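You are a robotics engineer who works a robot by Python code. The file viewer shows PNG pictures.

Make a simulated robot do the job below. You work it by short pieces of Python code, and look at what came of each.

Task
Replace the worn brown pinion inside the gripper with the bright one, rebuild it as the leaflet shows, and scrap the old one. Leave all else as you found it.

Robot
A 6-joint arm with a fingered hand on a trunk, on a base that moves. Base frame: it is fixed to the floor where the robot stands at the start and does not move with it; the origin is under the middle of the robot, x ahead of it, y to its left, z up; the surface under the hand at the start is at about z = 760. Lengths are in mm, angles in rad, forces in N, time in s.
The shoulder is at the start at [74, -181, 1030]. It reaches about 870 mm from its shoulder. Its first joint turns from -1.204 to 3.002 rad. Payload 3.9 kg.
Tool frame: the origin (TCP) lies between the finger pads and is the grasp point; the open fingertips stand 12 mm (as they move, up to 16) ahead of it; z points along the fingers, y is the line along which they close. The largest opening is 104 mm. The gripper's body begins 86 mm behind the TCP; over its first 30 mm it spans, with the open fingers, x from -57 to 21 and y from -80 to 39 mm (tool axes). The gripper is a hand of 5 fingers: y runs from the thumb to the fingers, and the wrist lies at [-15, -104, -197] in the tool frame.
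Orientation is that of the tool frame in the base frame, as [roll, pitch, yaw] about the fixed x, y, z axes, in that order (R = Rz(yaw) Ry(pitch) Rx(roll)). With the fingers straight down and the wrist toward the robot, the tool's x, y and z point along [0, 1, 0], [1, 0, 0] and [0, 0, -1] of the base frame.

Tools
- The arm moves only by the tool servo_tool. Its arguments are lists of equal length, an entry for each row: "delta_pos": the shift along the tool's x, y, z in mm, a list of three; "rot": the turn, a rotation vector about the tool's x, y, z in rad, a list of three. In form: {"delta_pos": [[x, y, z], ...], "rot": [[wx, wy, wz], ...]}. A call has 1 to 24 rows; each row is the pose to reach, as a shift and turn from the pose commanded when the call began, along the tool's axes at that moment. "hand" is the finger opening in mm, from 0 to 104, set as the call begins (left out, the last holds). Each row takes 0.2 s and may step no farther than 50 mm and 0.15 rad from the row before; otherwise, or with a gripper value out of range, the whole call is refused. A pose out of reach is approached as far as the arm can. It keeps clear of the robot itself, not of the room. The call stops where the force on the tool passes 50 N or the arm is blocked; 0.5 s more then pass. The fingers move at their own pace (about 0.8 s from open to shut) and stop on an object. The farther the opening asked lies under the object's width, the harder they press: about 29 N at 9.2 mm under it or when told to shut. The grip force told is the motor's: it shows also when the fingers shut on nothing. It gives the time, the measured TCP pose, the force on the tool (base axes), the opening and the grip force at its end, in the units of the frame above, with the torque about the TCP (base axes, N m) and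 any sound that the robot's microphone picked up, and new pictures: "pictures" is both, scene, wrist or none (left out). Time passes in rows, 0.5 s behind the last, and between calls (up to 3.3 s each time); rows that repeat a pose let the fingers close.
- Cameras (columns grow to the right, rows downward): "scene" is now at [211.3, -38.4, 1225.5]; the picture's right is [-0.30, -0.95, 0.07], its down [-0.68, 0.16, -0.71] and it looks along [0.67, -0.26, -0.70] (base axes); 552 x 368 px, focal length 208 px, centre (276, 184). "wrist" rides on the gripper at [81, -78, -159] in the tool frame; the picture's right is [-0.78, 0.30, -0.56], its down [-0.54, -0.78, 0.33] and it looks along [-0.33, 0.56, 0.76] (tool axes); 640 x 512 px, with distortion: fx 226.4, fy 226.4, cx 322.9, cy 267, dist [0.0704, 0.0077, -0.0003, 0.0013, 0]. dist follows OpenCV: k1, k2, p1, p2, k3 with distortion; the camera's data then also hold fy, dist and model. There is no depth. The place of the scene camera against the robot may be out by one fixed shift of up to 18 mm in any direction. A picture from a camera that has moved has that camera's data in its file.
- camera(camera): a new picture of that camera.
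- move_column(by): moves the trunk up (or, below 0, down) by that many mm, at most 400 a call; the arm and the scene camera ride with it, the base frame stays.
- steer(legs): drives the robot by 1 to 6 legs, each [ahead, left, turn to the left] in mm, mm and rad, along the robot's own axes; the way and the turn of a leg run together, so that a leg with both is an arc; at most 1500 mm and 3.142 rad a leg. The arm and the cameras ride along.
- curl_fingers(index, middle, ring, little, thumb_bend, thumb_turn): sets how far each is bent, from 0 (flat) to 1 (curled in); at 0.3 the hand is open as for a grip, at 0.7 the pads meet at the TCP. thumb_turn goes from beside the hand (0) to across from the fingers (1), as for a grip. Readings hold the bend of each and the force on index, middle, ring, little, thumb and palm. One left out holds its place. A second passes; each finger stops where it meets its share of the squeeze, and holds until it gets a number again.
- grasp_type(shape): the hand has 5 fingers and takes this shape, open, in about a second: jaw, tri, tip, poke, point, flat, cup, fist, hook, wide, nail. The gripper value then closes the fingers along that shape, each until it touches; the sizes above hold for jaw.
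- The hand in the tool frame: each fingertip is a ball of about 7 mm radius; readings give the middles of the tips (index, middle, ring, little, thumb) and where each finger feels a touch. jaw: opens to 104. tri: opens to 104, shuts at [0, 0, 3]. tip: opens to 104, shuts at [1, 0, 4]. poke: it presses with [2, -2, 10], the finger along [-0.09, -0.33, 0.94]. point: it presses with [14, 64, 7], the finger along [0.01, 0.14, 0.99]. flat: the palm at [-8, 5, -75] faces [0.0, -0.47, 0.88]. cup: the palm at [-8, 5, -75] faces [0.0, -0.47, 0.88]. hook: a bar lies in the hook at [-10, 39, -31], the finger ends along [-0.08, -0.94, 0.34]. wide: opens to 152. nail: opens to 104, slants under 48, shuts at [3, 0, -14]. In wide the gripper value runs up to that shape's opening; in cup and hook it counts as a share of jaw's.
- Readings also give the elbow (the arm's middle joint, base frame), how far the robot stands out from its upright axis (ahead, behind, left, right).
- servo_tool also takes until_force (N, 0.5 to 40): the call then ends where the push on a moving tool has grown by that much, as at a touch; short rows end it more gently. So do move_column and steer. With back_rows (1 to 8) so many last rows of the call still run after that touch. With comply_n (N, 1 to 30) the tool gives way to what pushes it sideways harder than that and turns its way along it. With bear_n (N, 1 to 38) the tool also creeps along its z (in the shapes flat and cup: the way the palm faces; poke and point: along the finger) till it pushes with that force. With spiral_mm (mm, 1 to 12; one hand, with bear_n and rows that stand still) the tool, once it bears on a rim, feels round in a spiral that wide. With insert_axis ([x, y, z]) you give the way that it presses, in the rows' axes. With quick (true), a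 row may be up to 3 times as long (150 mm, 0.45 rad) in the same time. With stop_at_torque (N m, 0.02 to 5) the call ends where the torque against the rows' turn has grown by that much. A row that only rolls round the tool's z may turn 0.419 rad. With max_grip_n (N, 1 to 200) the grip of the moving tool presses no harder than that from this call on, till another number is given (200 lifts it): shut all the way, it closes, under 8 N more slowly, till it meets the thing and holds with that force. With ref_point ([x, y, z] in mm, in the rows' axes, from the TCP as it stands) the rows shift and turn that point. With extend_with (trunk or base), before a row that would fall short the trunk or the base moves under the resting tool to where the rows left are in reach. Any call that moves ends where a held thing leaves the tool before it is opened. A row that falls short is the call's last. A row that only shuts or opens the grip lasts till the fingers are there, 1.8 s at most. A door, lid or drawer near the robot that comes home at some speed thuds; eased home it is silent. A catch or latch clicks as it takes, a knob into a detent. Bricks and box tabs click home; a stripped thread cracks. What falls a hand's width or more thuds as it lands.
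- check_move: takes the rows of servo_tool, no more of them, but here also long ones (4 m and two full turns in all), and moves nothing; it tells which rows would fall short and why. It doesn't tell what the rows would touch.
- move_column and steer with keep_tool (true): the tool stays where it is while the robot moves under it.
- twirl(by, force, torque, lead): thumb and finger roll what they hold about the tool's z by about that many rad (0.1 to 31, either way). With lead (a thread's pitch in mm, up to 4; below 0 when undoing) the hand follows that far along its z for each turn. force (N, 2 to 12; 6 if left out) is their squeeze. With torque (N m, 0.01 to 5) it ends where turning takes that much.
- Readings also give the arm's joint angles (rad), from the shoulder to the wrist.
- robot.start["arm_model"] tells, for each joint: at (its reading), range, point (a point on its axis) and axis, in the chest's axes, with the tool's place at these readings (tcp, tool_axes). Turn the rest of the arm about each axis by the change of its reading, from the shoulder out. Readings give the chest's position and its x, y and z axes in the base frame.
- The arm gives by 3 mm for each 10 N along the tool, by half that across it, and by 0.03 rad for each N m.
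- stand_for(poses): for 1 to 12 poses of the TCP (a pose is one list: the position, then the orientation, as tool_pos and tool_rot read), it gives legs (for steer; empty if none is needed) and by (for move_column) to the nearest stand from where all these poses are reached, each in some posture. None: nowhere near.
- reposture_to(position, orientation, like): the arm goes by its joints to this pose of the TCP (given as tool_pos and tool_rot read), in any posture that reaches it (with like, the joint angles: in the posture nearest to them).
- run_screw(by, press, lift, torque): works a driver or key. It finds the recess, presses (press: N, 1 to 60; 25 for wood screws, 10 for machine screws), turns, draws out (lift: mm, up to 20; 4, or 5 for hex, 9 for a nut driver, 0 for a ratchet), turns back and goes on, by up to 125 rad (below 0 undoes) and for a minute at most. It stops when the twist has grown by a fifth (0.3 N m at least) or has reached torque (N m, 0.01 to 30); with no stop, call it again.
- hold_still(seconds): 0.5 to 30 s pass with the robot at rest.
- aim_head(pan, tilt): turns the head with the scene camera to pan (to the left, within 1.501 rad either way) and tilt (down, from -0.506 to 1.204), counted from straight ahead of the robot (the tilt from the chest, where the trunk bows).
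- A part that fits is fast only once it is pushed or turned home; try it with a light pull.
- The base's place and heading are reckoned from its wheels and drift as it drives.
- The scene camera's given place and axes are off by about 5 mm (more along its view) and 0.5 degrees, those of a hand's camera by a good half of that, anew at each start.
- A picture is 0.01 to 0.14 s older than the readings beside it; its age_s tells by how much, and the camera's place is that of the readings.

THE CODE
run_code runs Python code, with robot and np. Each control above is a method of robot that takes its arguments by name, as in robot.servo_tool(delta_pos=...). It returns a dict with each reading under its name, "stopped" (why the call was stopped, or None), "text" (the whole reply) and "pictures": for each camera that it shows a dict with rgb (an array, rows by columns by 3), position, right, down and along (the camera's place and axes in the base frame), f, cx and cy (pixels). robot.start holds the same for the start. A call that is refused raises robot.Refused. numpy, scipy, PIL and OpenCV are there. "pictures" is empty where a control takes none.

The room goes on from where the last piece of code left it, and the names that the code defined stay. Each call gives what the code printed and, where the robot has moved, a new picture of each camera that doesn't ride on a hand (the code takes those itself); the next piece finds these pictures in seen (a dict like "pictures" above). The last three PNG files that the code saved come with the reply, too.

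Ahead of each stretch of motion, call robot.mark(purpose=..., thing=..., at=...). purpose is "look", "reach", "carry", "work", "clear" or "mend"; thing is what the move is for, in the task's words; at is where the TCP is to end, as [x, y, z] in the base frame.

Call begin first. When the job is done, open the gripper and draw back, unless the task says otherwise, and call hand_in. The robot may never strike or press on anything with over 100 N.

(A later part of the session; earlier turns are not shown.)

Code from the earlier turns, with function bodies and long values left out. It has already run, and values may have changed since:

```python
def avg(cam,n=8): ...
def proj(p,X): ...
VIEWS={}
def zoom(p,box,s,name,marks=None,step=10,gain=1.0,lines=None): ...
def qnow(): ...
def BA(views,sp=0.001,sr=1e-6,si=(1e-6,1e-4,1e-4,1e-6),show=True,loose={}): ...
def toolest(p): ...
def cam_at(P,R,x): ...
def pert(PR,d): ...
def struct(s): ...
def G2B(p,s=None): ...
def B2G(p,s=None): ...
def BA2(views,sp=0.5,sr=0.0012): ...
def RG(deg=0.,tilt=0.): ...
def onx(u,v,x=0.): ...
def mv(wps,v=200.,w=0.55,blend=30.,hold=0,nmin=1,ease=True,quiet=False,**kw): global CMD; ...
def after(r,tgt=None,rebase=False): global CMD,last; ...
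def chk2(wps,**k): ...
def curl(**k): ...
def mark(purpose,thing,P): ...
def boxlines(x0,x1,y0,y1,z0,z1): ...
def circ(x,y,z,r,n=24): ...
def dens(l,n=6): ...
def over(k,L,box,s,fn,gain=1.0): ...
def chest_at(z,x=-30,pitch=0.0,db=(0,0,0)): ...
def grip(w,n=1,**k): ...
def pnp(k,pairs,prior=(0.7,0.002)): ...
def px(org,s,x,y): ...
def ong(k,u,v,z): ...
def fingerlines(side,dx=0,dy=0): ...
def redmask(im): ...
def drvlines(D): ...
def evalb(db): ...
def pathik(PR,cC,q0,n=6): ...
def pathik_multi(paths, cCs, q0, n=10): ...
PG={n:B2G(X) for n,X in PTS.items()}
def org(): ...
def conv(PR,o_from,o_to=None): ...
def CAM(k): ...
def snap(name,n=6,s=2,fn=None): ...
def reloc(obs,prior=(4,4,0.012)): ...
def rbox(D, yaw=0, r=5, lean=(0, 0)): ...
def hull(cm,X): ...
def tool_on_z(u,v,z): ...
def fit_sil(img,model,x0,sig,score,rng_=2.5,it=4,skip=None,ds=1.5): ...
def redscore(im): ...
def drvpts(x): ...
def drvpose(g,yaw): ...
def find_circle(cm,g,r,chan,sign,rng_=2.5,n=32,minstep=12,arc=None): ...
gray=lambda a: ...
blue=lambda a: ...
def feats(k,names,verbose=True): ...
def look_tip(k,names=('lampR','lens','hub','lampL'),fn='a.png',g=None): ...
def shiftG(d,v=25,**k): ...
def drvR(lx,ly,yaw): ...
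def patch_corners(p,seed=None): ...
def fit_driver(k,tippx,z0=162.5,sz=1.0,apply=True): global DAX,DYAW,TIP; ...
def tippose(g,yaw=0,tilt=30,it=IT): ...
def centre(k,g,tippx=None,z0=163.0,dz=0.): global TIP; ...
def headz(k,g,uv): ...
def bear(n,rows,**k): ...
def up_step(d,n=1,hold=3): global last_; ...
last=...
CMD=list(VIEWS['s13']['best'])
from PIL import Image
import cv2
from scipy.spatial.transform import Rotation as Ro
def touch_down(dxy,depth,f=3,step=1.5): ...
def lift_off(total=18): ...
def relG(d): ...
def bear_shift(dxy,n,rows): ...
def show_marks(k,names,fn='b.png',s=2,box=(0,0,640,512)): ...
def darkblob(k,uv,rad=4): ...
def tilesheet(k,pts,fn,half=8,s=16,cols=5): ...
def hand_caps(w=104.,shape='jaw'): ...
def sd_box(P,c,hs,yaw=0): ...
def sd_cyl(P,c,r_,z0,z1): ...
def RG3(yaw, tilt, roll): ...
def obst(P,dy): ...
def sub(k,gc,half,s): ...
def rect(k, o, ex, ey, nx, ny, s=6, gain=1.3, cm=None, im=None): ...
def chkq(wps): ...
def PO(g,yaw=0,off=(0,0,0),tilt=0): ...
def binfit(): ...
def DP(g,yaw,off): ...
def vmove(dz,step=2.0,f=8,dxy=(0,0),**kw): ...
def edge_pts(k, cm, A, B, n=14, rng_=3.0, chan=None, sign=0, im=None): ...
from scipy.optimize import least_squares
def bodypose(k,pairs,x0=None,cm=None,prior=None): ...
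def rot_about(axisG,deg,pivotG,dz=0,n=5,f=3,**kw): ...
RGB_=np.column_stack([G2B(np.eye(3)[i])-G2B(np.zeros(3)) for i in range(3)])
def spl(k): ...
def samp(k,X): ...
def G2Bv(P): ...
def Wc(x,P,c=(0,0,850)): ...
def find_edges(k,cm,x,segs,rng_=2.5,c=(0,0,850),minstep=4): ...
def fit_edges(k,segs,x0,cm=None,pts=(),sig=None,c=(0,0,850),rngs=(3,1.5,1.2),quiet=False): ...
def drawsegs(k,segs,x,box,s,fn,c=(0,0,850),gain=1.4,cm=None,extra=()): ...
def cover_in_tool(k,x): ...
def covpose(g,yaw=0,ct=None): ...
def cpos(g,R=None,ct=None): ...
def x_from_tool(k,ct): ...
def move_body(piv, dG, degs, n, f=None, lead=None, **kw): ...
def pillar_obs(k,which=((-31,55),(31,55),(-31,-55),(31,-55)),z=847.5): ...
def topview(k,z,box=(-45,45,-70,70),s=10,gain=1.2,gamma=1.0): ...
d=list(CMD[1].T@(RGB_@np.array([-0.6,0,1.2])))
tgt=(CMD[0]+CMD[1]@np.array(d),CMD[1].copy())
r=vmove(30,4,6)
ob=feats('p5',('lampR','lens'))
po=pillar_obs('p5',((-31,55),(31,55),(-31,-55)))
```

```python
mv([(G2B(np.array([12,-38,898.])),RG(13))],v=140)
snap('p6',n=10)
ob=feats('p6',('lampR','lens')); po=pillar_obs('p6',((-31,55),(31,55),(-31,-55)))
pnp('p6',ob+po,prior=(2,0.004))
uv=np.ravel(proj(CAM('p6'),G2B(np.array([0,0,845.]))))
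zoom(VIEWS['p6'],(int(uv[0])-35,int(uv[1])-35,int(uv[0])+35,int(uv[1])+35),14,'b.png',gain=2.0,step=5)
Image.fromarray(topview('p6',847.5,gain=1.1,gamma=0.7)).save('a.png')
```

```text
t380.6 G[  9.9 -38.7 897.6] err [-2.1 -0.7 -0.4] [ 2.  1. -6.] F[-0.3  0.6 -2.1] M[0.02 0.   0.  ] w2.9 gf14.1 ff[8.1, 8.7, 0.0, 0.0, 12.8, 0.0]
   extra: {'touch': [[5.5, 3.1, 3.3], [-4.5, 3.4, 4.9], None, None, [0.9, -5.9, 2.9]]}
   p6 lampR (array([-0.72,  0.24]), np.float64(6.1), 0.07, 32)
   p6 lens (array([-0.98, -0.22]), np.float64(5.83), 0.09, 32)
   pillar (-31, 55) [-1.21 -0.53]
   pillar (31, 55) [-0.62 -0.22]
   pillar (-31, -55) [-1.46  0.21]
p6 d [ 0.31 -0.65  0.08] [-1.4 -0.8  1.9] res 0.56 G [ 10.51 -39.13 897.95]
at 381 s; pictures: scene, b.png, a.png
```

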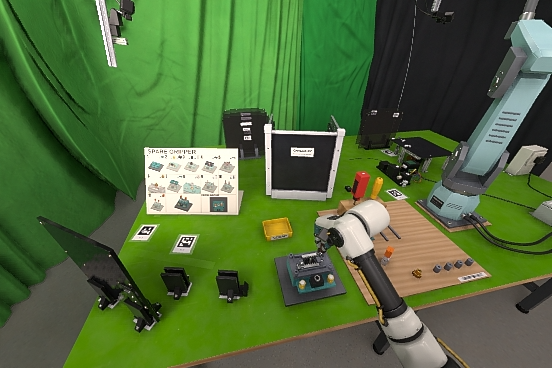

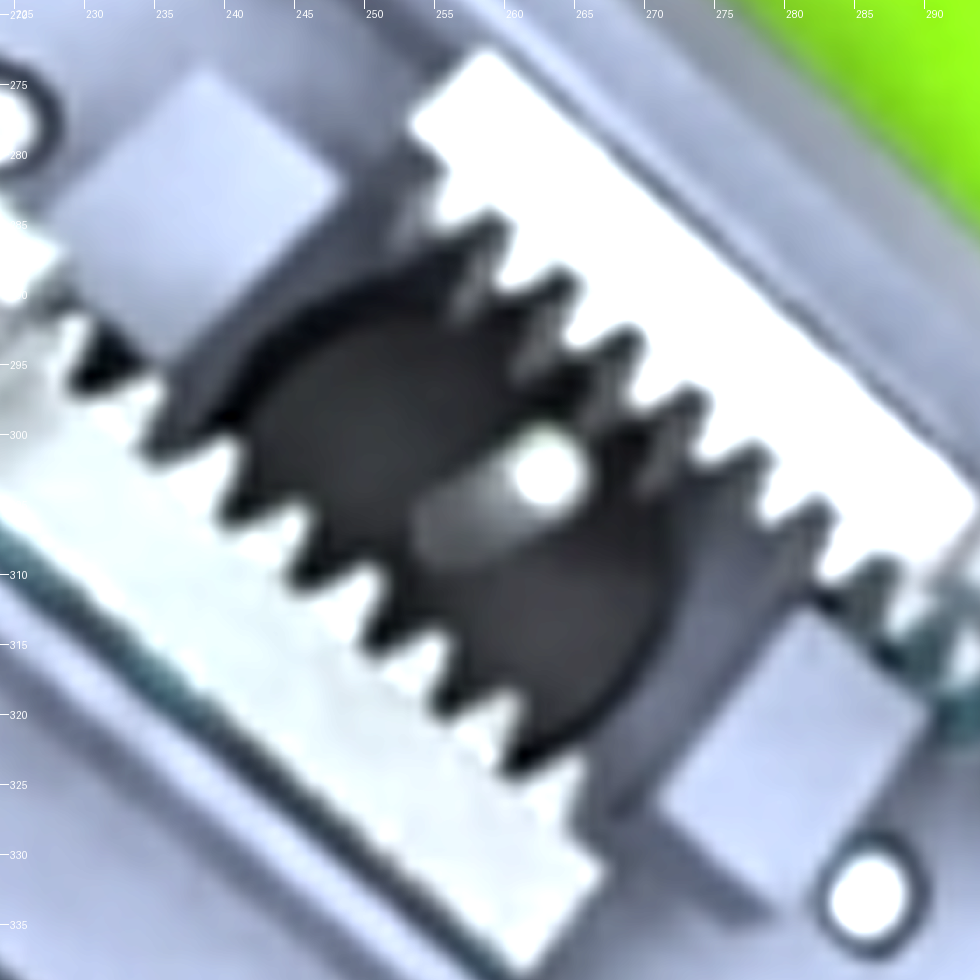

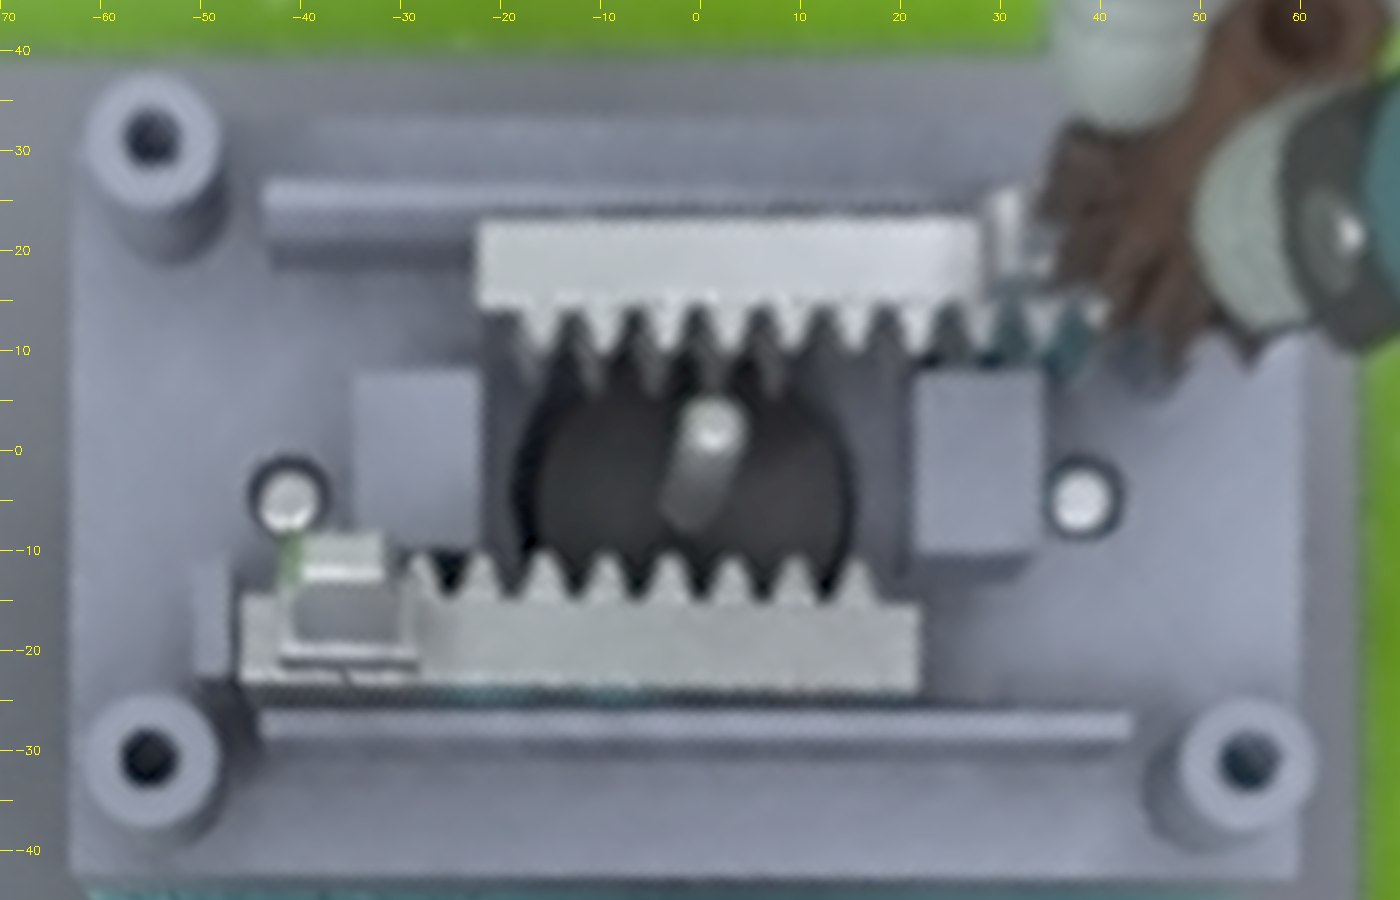

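```python
OLD=np.array([-18,-392,793.3])
wp=[(G2B(np.array([25,-100,903.])),RG(10)),(G2B(np.array([25,-330,893.])),RG(3)),(G2B(OLD+[0,0,35]),RG(0)),(G2B(OLD+[0,0,7]),RG(0))]
ok,t=chkq(wp+[(G2B(OLD-[0,0,4]),RG(0))]); print(ok,t)
if ok:
    mv(wp,v=240,blend=30)
    r=vmove(-12,2,2.5)
snap('p7',n=10)
Image.fromarray(np.clip(VIEWS['p7']['rgb'],0,255).astype(np.uint8)).resize((1280,1024),Image.BICUBIC).save('b.png')
```

```text
True 
t382.8 G[   7.2 -351.5  869.8] err [25.2 40.5 69.5] [-0.  8. 37.] F[-0.2 -0.5  0. ] M[-0.05 -0.    0.05] w0.0 gf20.5 ff[0.1, 0.0, 0.1, 0.1, 0.0, 0.0]  STOPPED: stopped in row 9: the held thing left the tool; the commanded pose is now the measured one
   extra: {'stopped in row 9': 'the held thing left the tool; the commanded pose is now the measured one'}
t384.4 G[   6.7 -350.9  858. ] err [-0.5  0.6  0.2] [ 4. -2.  2.] F[-0.2 -0.6 -0.3] M[0.   0.03 0.03] w0.0 gf19.6 ff[0.0, 0.0, 0.0, 0.0, 0.1, 0.0]
at 384 s; pictures: scene, b.png
```

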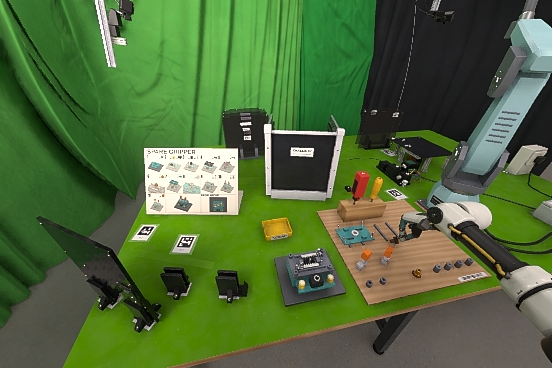

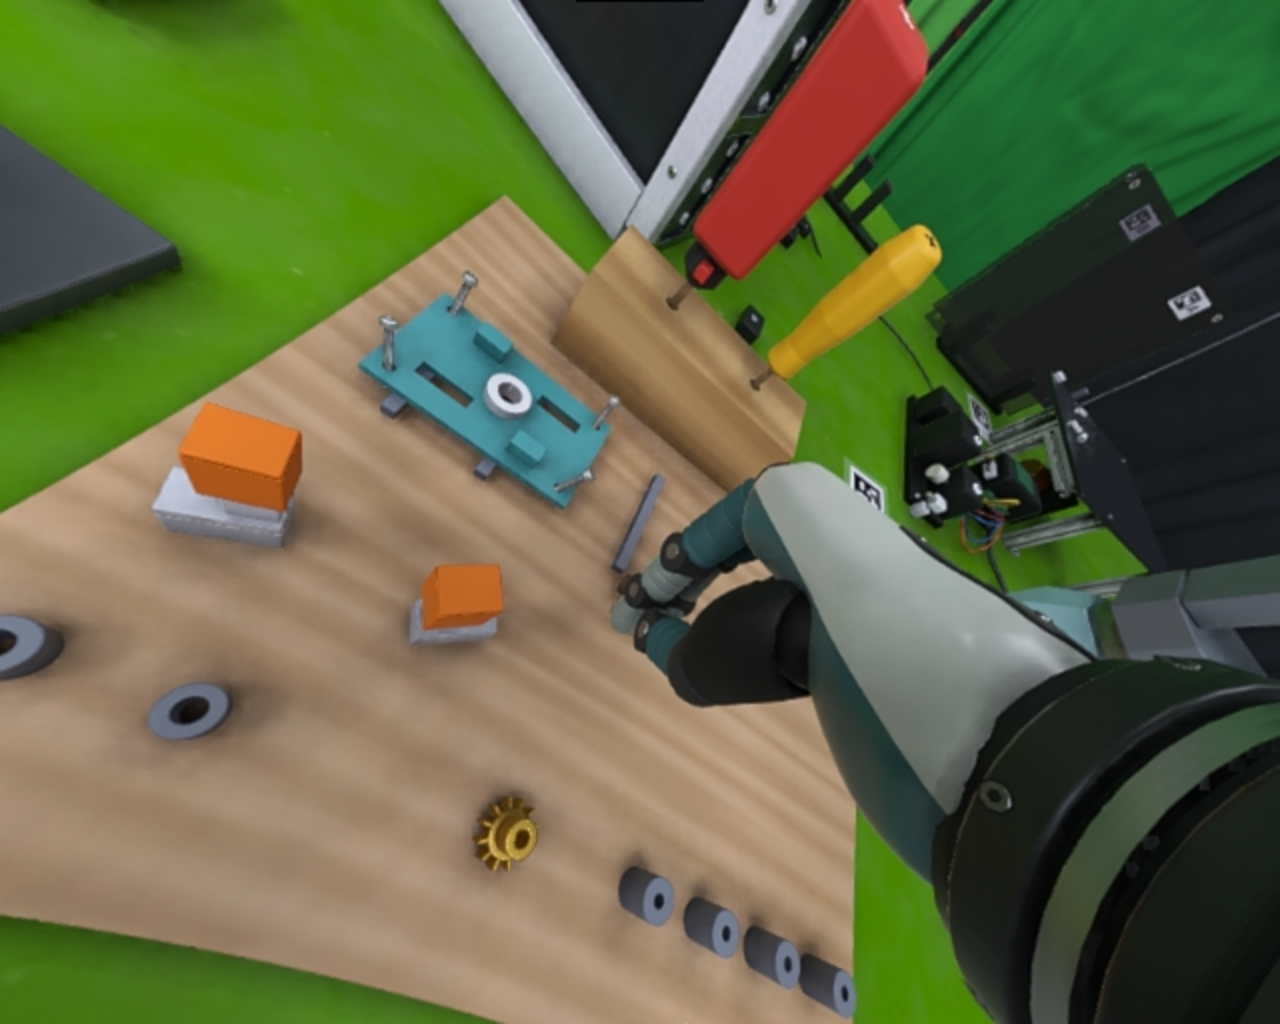

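```python
sc=avg('scene')
Image.fromarray(cv2.resize(np.clip(sc['rgb'],0,255).astype(np.uint8)[195:310,315:490],None,fx=7,fy=7,interpolation=cv2.INTER_CUBIC)).save('a.png')
zoom(VIEWS['p7'],(280,255,370,330),11,'b.png',gain=1.6,step=10)
print(ong('p7',311,292,775))
```

```text
[  64.04470609 -366.90143602  775.        ]
at 384 s; pictures: a.png, b.png
```

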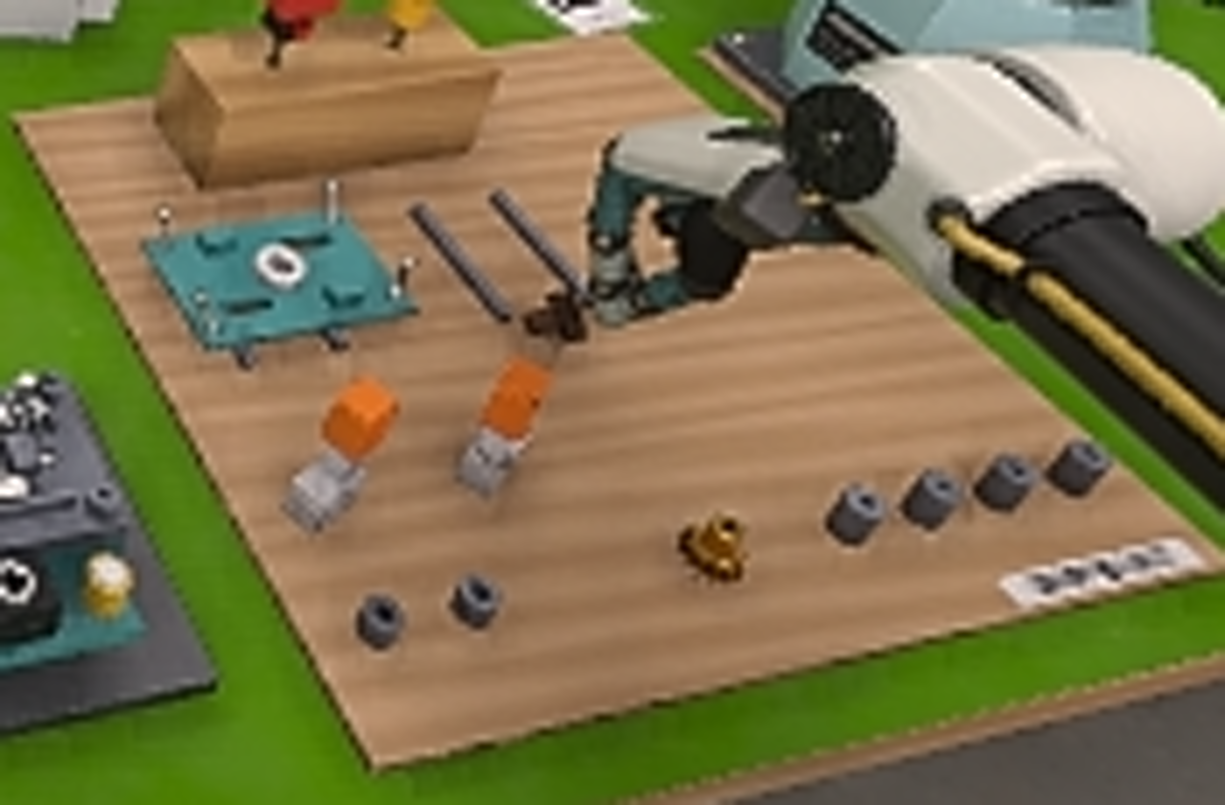

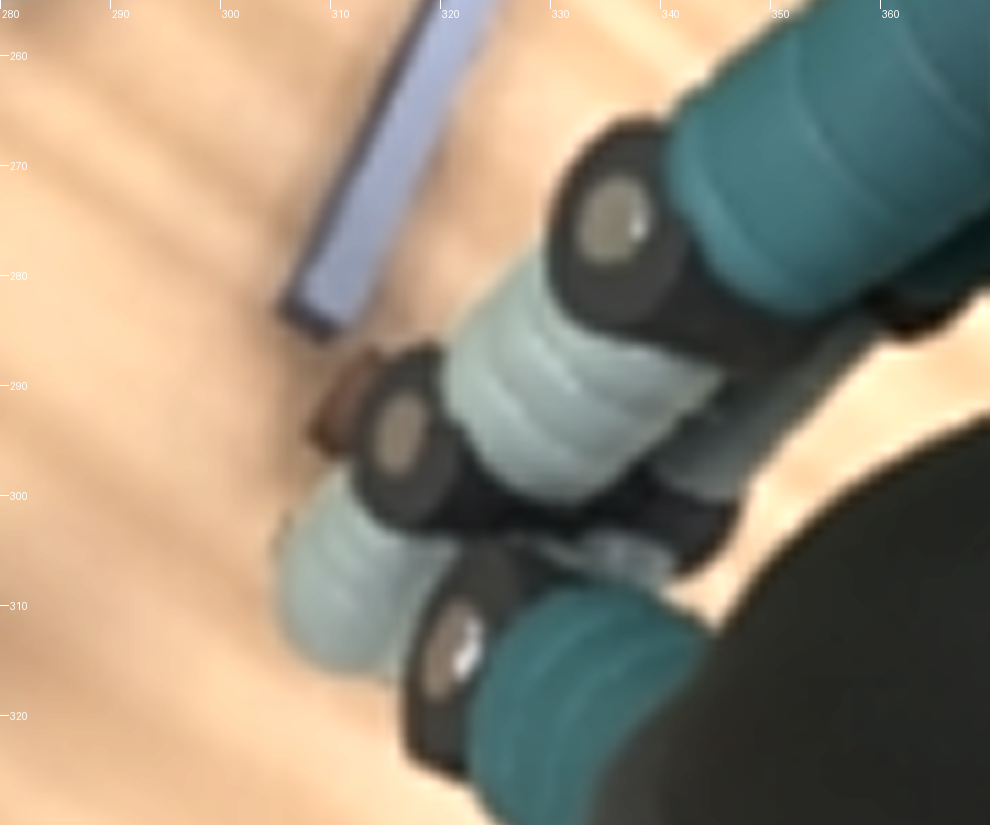

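```python
T=[]
for k in ['p3','p4','p5','p6']:
    im=np.clip(255*(np.clip(VIEWS[k]['rgb']*1.5,0,255)/255.)**0.75,0,255).astype(np.uint8); s=12
    M=np.array([[s,0,-285*s],[0,s,-292*s]],float)
    c=cv2.warpAffine(im,M,(55*s,48*s),flags=cv2.INTER_CUBIC); cv2.putText(c,k,(5,25),0,0.9,(255,255,0),2)
    for u in range(290,340,10):
        for v in range(300,340,10): cv2.drawMarker(c,((u-285)*s,(v-292)*s),(255,0,255),cv2.MARKER_CROSS,6,1)
    T.append(c)
Image.fromarray(np.vstack([np.hstack(T[:2]),np.hstack(T[2:])])).save('a.png')
zoom(VIEWS['p7'],(228,390,280,442),18,'b.png',gain=1.6,step=5)
```

```text
at 384 s; pictures: a.png, b.png
```

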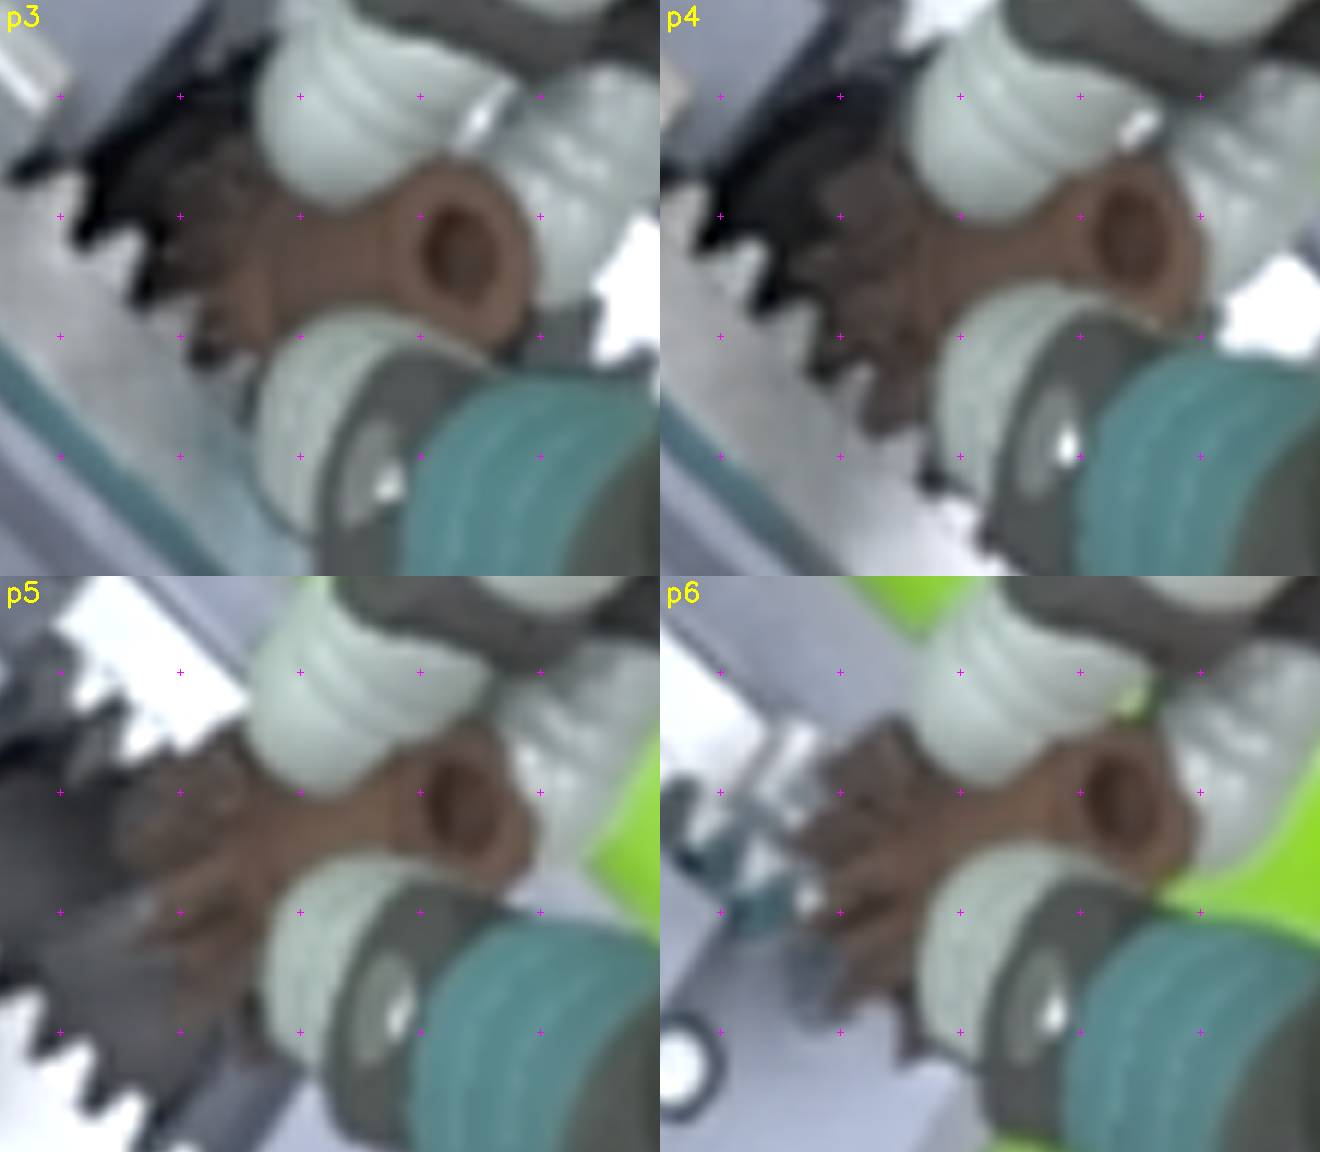

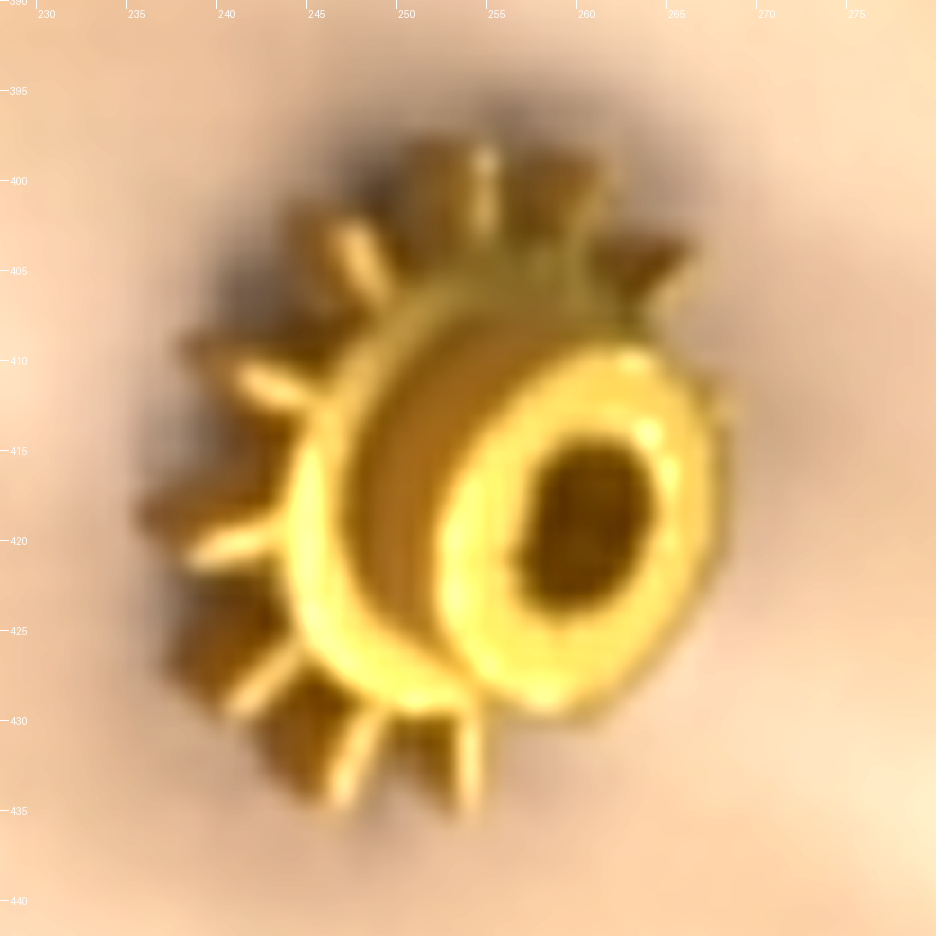

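```python
k='p7'
def blob(k,uv,rad=5): 
    h=darkblob(k,uv,rad); return darkblob(k,h,rad)
obs=[]
for n,rad in (('ring2',9),('h1',5),('h2',5),('h3',5)):
    uv=np.ravel(proj(CAM(k),G2B(PG[n]))); h=blob(k,uv,rad); print(n,np.round(PG[n],1),np.round(h-uv,2)); obs.append((PG[n],h))
uv=np.ravel(proj(CAM(k),G2B(PG['newp']))); h=blob(k,uv,6); print('newp',PG['newp'],np.round(h,2),np.round(h-uv,2))
tips_=np.array([(255.0,398.5),(247.3,402.7),(241.2,410.5),(238.6,421),(240.7,429.5),(246.6,434.8),(254,435),(261.6,399.5),(266.5,404),(268.4,412)])
c=ong(k,h[0],h[1],793.7); print(c)
for z in (776,778,780,782):
    P=np.array([ong(k,u,v,z) for u,v in tips_])
    A=np.c_[2*P[:,:2],np.ones(len(P))]; s=np.linalg.lstsq(A,(P[:,:2]**2).sum(1),rcond=None)[0]
    cc=s[:2]; rr=np.sqrt(s[2]+cc@cc); ang=np.degrees(np.arctan2(P[:,1]-cc[1],P[:,0]-cc[0]))
    ph=np.degrees(np.angle(np.exp(1j*np.radians(ang)*12).sum()))/12
    print(z,np.round(cc,2),round(rr,2),np.round(np.sort(ang),1),'phase',round(ph,2))
```

```text
ring2 [ -76.  -233.6  783.3] [-0.69  1.27]
h1 [ -76.2 -443.   792.2] [-0.53  0.1 ]
h2 [ -76.1 -488.3  792.2] [-0.91 -0.14]
h3 [ -76.4 -533.   792.2] [-0.57 -0.59]
newp [ -75.98951247 -363.78900814  793.68627751] [260.23 419.06] [-0.8   0.38]
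[ -76.4080573 -363.2468233  793.7      ]
776 [ -76.41 -364.03] 13.54 [-177.5 -148.7  -59.1  -29.    -0.3   28.3   59.5   89.6  121.3  150.8] phase 0.5
778 [ -76.4  -363.25] 13.43 [-177.5 -148.7  -59.1  -29.    -0.3   28.3   59.5   89.6  121.3  150.8] phase 0.5
780 [ -76.38 -362.46] 13.32 [-177.5 -148.7  -59.1  -29.    -0.3   28.3   59.5   89.6  121.3  150.8] phase 0.5
782 [ -76.36 -361.67] 13.21 [-177.5 -148.7  -59.1  -29.    -0.3   28.3   59.5   89.6  121.3  150.8] phase 0.5
at 384 s; pictures: none, as the robot has not moved
```

```python
RP=RG(15,-7)
HUBT=np.array([0,-1.0,3.3])
def pinpose(g,R=RP,h=HUBT): return (G2Bv(np.array(g,float))-R@h,R)
NP=np.array([-76.4,-363.3,788.4])
wp=[pinpose(NP+[12,2,45]),pinpose(NP+[0,0,20])]
ok,t=chkq(wp+[pinpose(NP-[0,0,2])]); print(ok,t)
if ok:
    mark('reach','bright pinion',pinpose(NP)[0])
    mv(wp,v=160,blend=15,hand=30)
    snap('n1',n=10)
    k='n1'
    uv=np.ravel(proj(CAM(k),G2B(np.array([-76.4,-363.3,793.7])))); h=blob(k,uv,5); c=ong(k,h[0],h[1],793.7); print(uv,h,c)
    P,R=VIEWS[k]['tool']; print('grip point',B2G(P+R@HUBT),'cmd',B2G(CMD[0]+CMD[1]@HUBT))
    zoom(VIEWS[k],(270,270,360,360),11,'b.png',gain=1.2,step=10)
```

```text
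True 
t386.2 G[ -74.5 -363.3  811. ] err [ 1.4 -0.1 -0.8] [ 2. -5. -5.] F[0.5 0.2 0. ] M[-0.05 -0.01  0.01] w28.6 gf0.1 ff[0.0, 0.0, 0.0, 0.0, 0.0, 0.1]
[310.69399904 319.38289024] [310.87738544 319.28002514] [ -76.15076789 -363.40388615  793.7       ]
grip point [ -75.02360961 -363.42246607  807.59958035] cmd [ -76.4 -363.3  808.4]
at 386 s; pictures: scene, b.png
```

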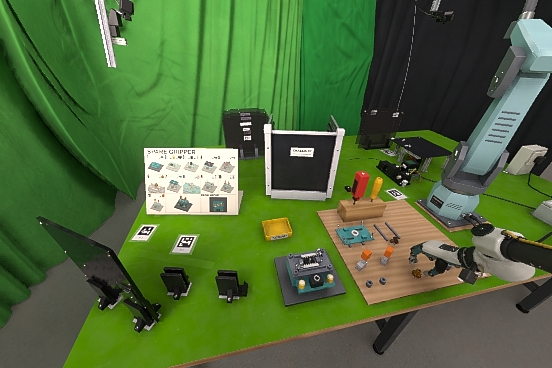

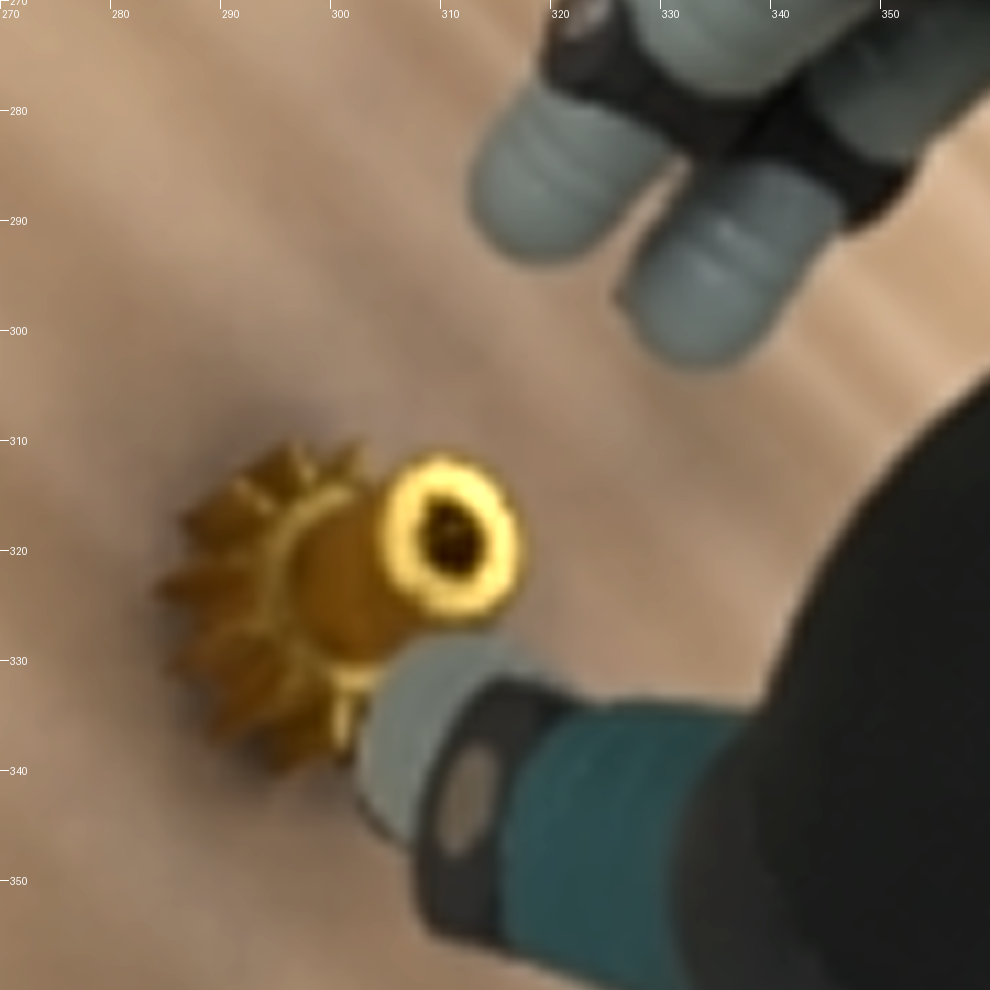

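```python
r=mv([(relG([-1.0,0,-10]),CMD[1].copy()),(relG([-1.0,0,-19.4]),CMD[1].copy())],v=70,blend=3,hand=26)
snap('n2',n=8)
k='n2'; uv=np.ravel(proj(CAM(k),G2B(np.array([-76.2,-363.4,793.7])))); h=blob(k,uv,5); c=ong(k,h[0],h[1],793.7)
P,R=VIEWS[k]['tool']; gp=B2G(P+R@HUBT); print(h,c,'grip point',gp)
zoom(VIEWS[k],(280,275,360,350),11,'a.png',gain=1.3,step=10)
if not last['stopped'] and np.linalg.norm((gp-c)[:2])<1.5:
    r=grip(0,6,max_grip_n=5); print(r['fingertips'])
    snap('n3',n=8)
    zoom(VIEWS['n3'],(280,275,360,350),11,'b.png',gain=1.3,step=10)
```

```text
t387.9 G[ -76.7 -361.8  791.8] err [ 0.1  1.4 -0.6] [ 2. -5. -5.] F[ 0.5 -0.3  0.3] M[-0.   -0.04 -0.01] w26.5 gf0.0 ff[0.0, 0.1, 0.0, 0.0, 0.1, 0.1]
[324.8274515  311.75082893] [ -76.39621266 -362.99521701  793.7       ] grip point [ -77.26319608 -361.93779356  788.39958035]
t389.9 G[ -76.7 -361.9  791.8] err [ 0.1  1.3 -0.6] [ 2. -5. -5.] F[-0.5  0.2  0.3] M[0.01 0.02 0.01] w4.6 gf3.7 ff[1.8, 2.5, 0.0, 0.0, 3.7, 0.1]
   extra: {'mean force': [-0.08, -0.11, 0.14], 'touch': [[4.9, 3.7, 4.2], [-5.1, 4.5, 4.5], None, None, [0.2, -8.0, 5.2]]}
   tips [8.9, 7.1, 4.1] [-8.7, 8.4, 4.5] [-0.2, -13.2, 3.9]
[[8.9, 7.1, 4.1], [-8.7, 8.4, 4.5], [-24.7, -6.2, -61.0], [-36.4, -7.3, -67.0], [-0.2, -13.2, 3.9]]
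at 390 s; pictures: scene, a.png, b.png
```

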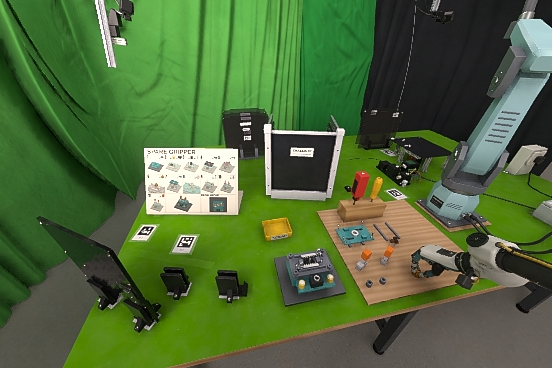

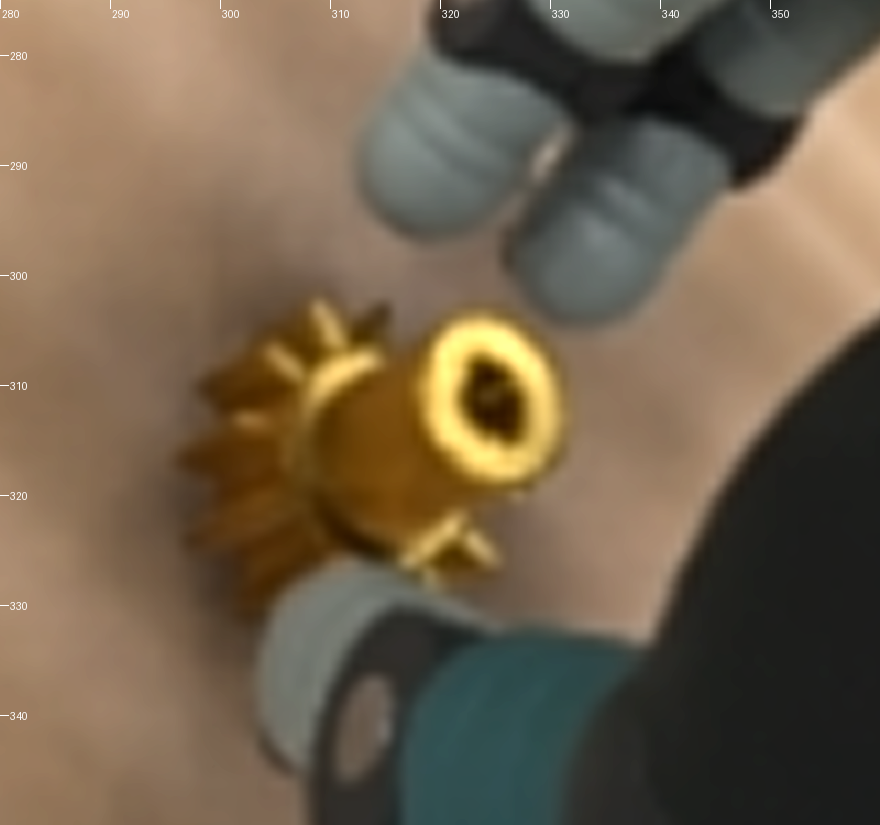

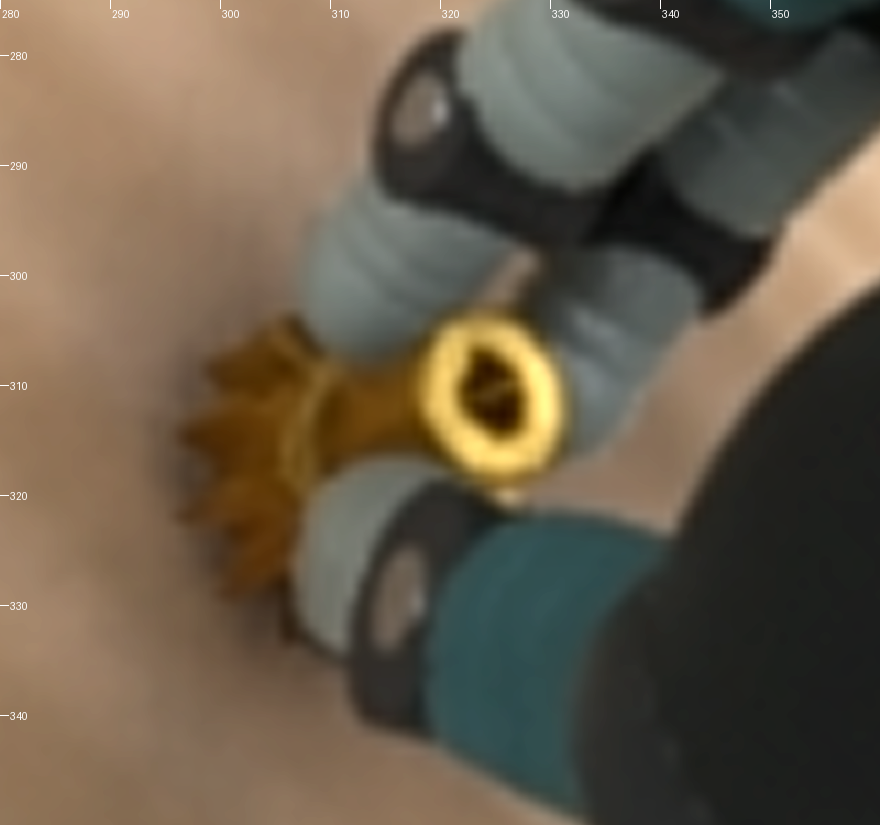

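```python
mark('carry','bright pinion',pinpose((0,0,857))[0])
r=mv([(relG([0,0,22]),CMD[1].copy())],v=45)
snap('n4',n=12)
T=[]
for k in ['n2','n3','n4']:
    im=np.clip(255*(np.clip(VIEWS[k]['rgb']*1.2,0,255)/255.)**0.8,0,255).astype(np.uint8); s=14
    M=np.array([[s,0,-292*s],[0,s,-297*s]],float)
    c=cv2.warpAffine(im,M,(42*s,42*s),flags=cv2.INTER_CUBIC); cv2.putText(c,k,(5,25),0,0.9,(255,255,0),2)
    for u in range(295,335,5):
        for v in range(300,340,5): cv2.drawMarker(c,((u-292)*s,(v-297)*s),(255,0,255),cv2.MARKER_CROSS,8 if u%10==0 and v%10==0 else 3,1)
    T.append(c)
Image.fromarray(np.hstack(T)).save('a.png')
```

```text
t391.4 G[ -75.9 -363.3  813.4] err [ 0.9 -0.1 -1. ] [ 4. -4. -5.] F[ 0.1 -0.5 -0.9] M[-0.03 -0.03 -0.01] w4.5 gf3.6 ff[1.8, 2.8, 0.0, 0.1, 3.6, 0.1]
   extra: {'touch': [[4.7, 4.8, 3.9], [-4.4, 3.8, 3.6], None, None, [0.2, -7.1, 4.2]]}
at 391 s; pictures: scene, a.png
```

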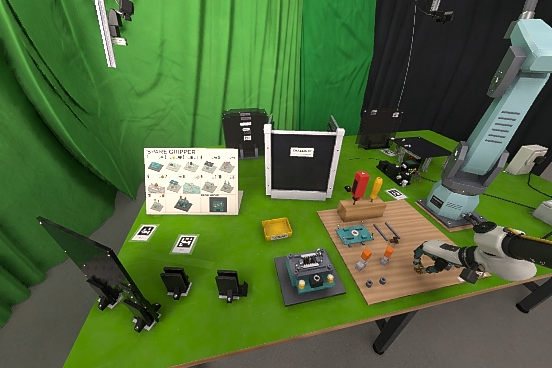

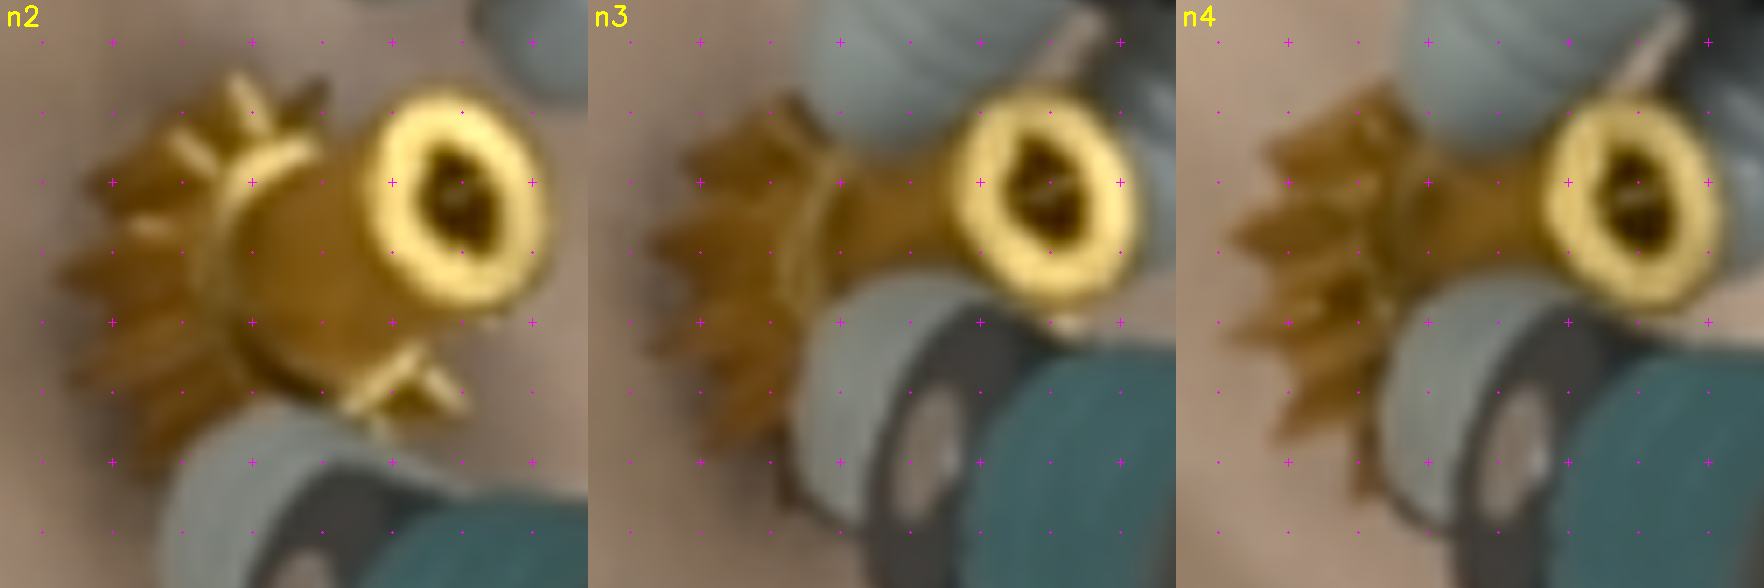

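```python
def pin_pts(angs,r_=13.6,z=0.6): return np.array([[r_*np.cos(np.radians(a)),r_*np.sin(np.radians(a)),z] for a in angs])
n2t=np.array([(297.9,310.3),(295.9,316.8),(296.7,324.1),(301.6,330.9)]); n2h=np.array((324.75,311.4))
cm=CAM('n2')
c2_=ong('n2',n2h[0],n2h[1],793.7)
for z in (767.2,768.5,770):
    P=np.array([ong('n2',u,v,z) for u,v in n2t])-c2_
    print(z,np.round(np.hypot(P[:,0],P[:,1]),1),np.round(np.degrees(np.arctan2(P[:,1],P[:,0])),1))
```

```text
767.2 [13.2 13.1 13.3 13.1] [  90.2  120.2  149.2 -177.8]
768.5 [13.6 13.8 14.2 13.8] [  93.9  122.5  149.5 -179.7]
770 [14.1 14.7 15.2 14.8] [ 97.9 124.8 149.8 178.3]
at 391 s; pictures: none, as the robot has not moved
```

```python
def fit_pin(k,hub,teeth,angs,ztool,sz=0.4,x0=None):
    # pose of the pinion (origin: bottom centre) in G; ztool: prior of the hub top's z in the tool frame
    cm=CAM(k); V=VIEWS[k]; P,R=V.get('best',V['tool'])
    M=np.vstack([[0,0,26.5],pin_pts(angs,13.2,0)]); U=np.vstack([hub,teeth]); w=np.r_[3,np.ones(len(angs))]
    def W(x): return G2Bv(Ro.from_rotvec(x[3:]).apply(M)+x[:3])
    def f(x):
        Wp=W(x); e=(np.array(proj(cm,Wp)).reshape(-1,2)-U)*w[:,None]
        return np.r_[e.ravel()/0.3,((R.T@(Wp[0]-P))[2]-ztool)/sz]
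    g0=B2G(P+R@HUBT)-[0,0,21]
    s=least_squares(f,np.r_[g0,0,0,0.]); x=s.x
    cov=np.linalg.inv(s.jac.T@s.jac)
    print(k,'bottom',np.round(x[:3],2),'deg',np.round(np.degrees(x[3:]),1),'sd',np.round(np.degrees(np.sqrt(np.diag(cov))[3:]),1),'rms',np.round(np.sqrt(np.mean(s.fun**2))*.3,2),'top in tool',np.round(R.T@(W(x)[0]-P),2))
    return x,(R.T@(G2Bv(x[:3])-P),R.T@RGB_@Ro.from_rotvec(x[3:]).as_matrix())
P,R=VIEWS['n2']['tool']; zt=(R.T@(G2Bv(c2_)-P))[2]; print(zt)
fit_pin('n2',n2h,n2t,[90,120,150,180],zt)
h4=blob('n4',(324.7,311.4),5); print(h4)
x4,PT=fit_pin('n4',h4,np.array([(298.1,308.1),(295.7,314.0),(295.9,321.1),(299.2,328.4),(305.1,332.7)]),[90,120,150,180,210],zt)
```

```text
-1.8523894949807245
n2 bottom [ -76.06 -362.76  767.22] deg [-0.  -0.4  0.9] sd [0.7 0.8 1.6] rms 0.16 top in tool [-1.05  0.47 -1.88]
[325.08536421 311.33197441]
n4 bottom [ -75.29 -362.23  788.86] deg [ 3.2  0.3 -6.2] sd [0.6 0.6 1.2] rms 0.16 top in tool [-0.61  0.79 -1.83]
at 391 s; pictures: none, as the robot has not moved
```

```python
def pinp(g,yaw=0,pt=None):
    pt=pt or PT
    R=RGB_@Ro.from_euler('z',yaw,degrees=True).as_matrix()@pt[1].T
    return (G2Bv(np.array(g,float))-R@pt[0],R)
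wp=[pinp((-50,-360,845),-3),pinp((15,-325,874),-2),pinp((20,-150,880)),pinp((0,-15,880)),pinp((0,0,861))]
ok,t=chkq(wp+[pinp((0,0,834))]); print(ok,t)
if ok:
    mv(wp,v=170,blend=22)
    snap('n5',n=12)
    ob=feats('n5',('lampR','lens')); po=pillar_obs('n5',((-31,55),(31,55),(-31,-55)))
    pnp('n5',ob+po,prior=(2,0.004))
def pinzoom(ks,fn='a.png',g=1.2):
    T=[]
    for k in ks:
        im=np.clip(255*(np.clip(VIEWS[k]['rgb']*g,0,255)/255.)**0.8,0,255).astype(np.uint8); s=16
        M=np.array([[s,0,-285*s],[0,s,-295*s]],float)
        c=cv2.warpAffine(im,M,(50*s,45*s),flags=cv2.INTER_CUBIC); cv2.putText(c,k,(5,25),0,0.9,(255,255,0),2)
        for u in range(290,335,5):
            for v in range(300,340,5): cv2.drawMarker(c,((u-285)*s,(v-295)*s),(255,0,255),cv2.MARKER_CROSS,8 if u%10==0 and v%10==0 else 3,1)
        T.append(c)
    Image.fromarray(np.hstack(T)).save(fn)
pinzoom(['n4','n5'])
Image.fromarray(topview('n5',847.5,gain=1.1,gamma=0.7)).save('b.png')
```

```text
False 14 rows: would fall short: row 2, 4 (row 2: joint 4 at its end (1 is at the shoulder); short by 37.0 mm and 0.035 rad; another posture of the arm reaches the last pose; with extend_with the robot looks for a place from which the r
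Traceback (most recent call last):
  File "code164", line 23, in <module>
    pinzoom(['n4','n5'])
    ~~~~~~~^^^^^^^^^^^^^
  File "code164", line 16, in pinzoom
    im=np.clip(255*(np.clip(VIEWS[k]['rgb']*g,0,255)/255.)**0.8,0,255).astype(np.uint8); s=16
                            ~~~~~^^^
KeyError: 'n5'
at 391 s; pictures: scene
```

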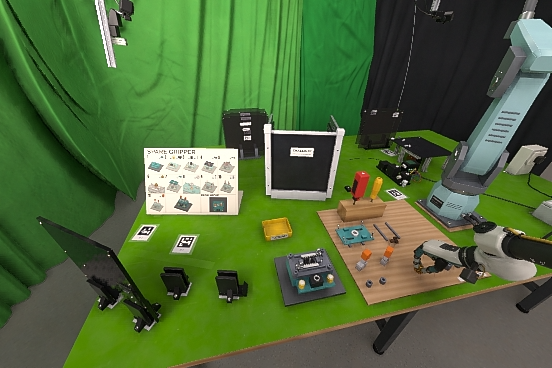

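```python
print(last['text'].split('joint angles')[1][:70])
Rn=CMD[1].copy()
def pinq(g,R): return (G2Bv(np.array(g,float))-R@PT[0],R)
for nm_,wp in {'a':[pinq((-65,-355,850),Rn),pinq((-30,-290,872),Rn),pinp((10,-150,880),-3),pinp((0,-15,880)),pinp((0,0,861))],
           'b':[pinq((-60,-355,850),RG(8,-5)),pinq((-10,-300,872),RG(8,-4)),pinp((20,-150,880),-5),pinp((0,-15,880)),pinp((0,0,861))]}.items():
    print(nm_,chkq(wp+[pinp((0,0,834))]))
```

```text
: [-0.567, 1.576, 0.0, 1.243, 2.721, -0.471, -1.278]
elbow: [305.0, -2
a (False, '13 rows: would fall short: row 1, 2, 3, 4, 5, 6, 7, 8, 9, 10, 11, 12, 13 (row 1: joint 4 at its end (1 is at the shoulder); short by 12.0 mm and 0.0 rad; another posture of the arm reaches the last pose; with extend_with the robot')
b (False, '14 rows: would fall short: row 1, 2, 3, 4, 5, 6, 7, 8, 9, 10, 11, 12, 13, 14 (row 1: joint 4 at its end (1 is at the shoulder); short by 11.0 mm and 0.017 rad; another posture of the arm reaches the last pose; with extend_with the')
at 391 s; pictures: scene
```

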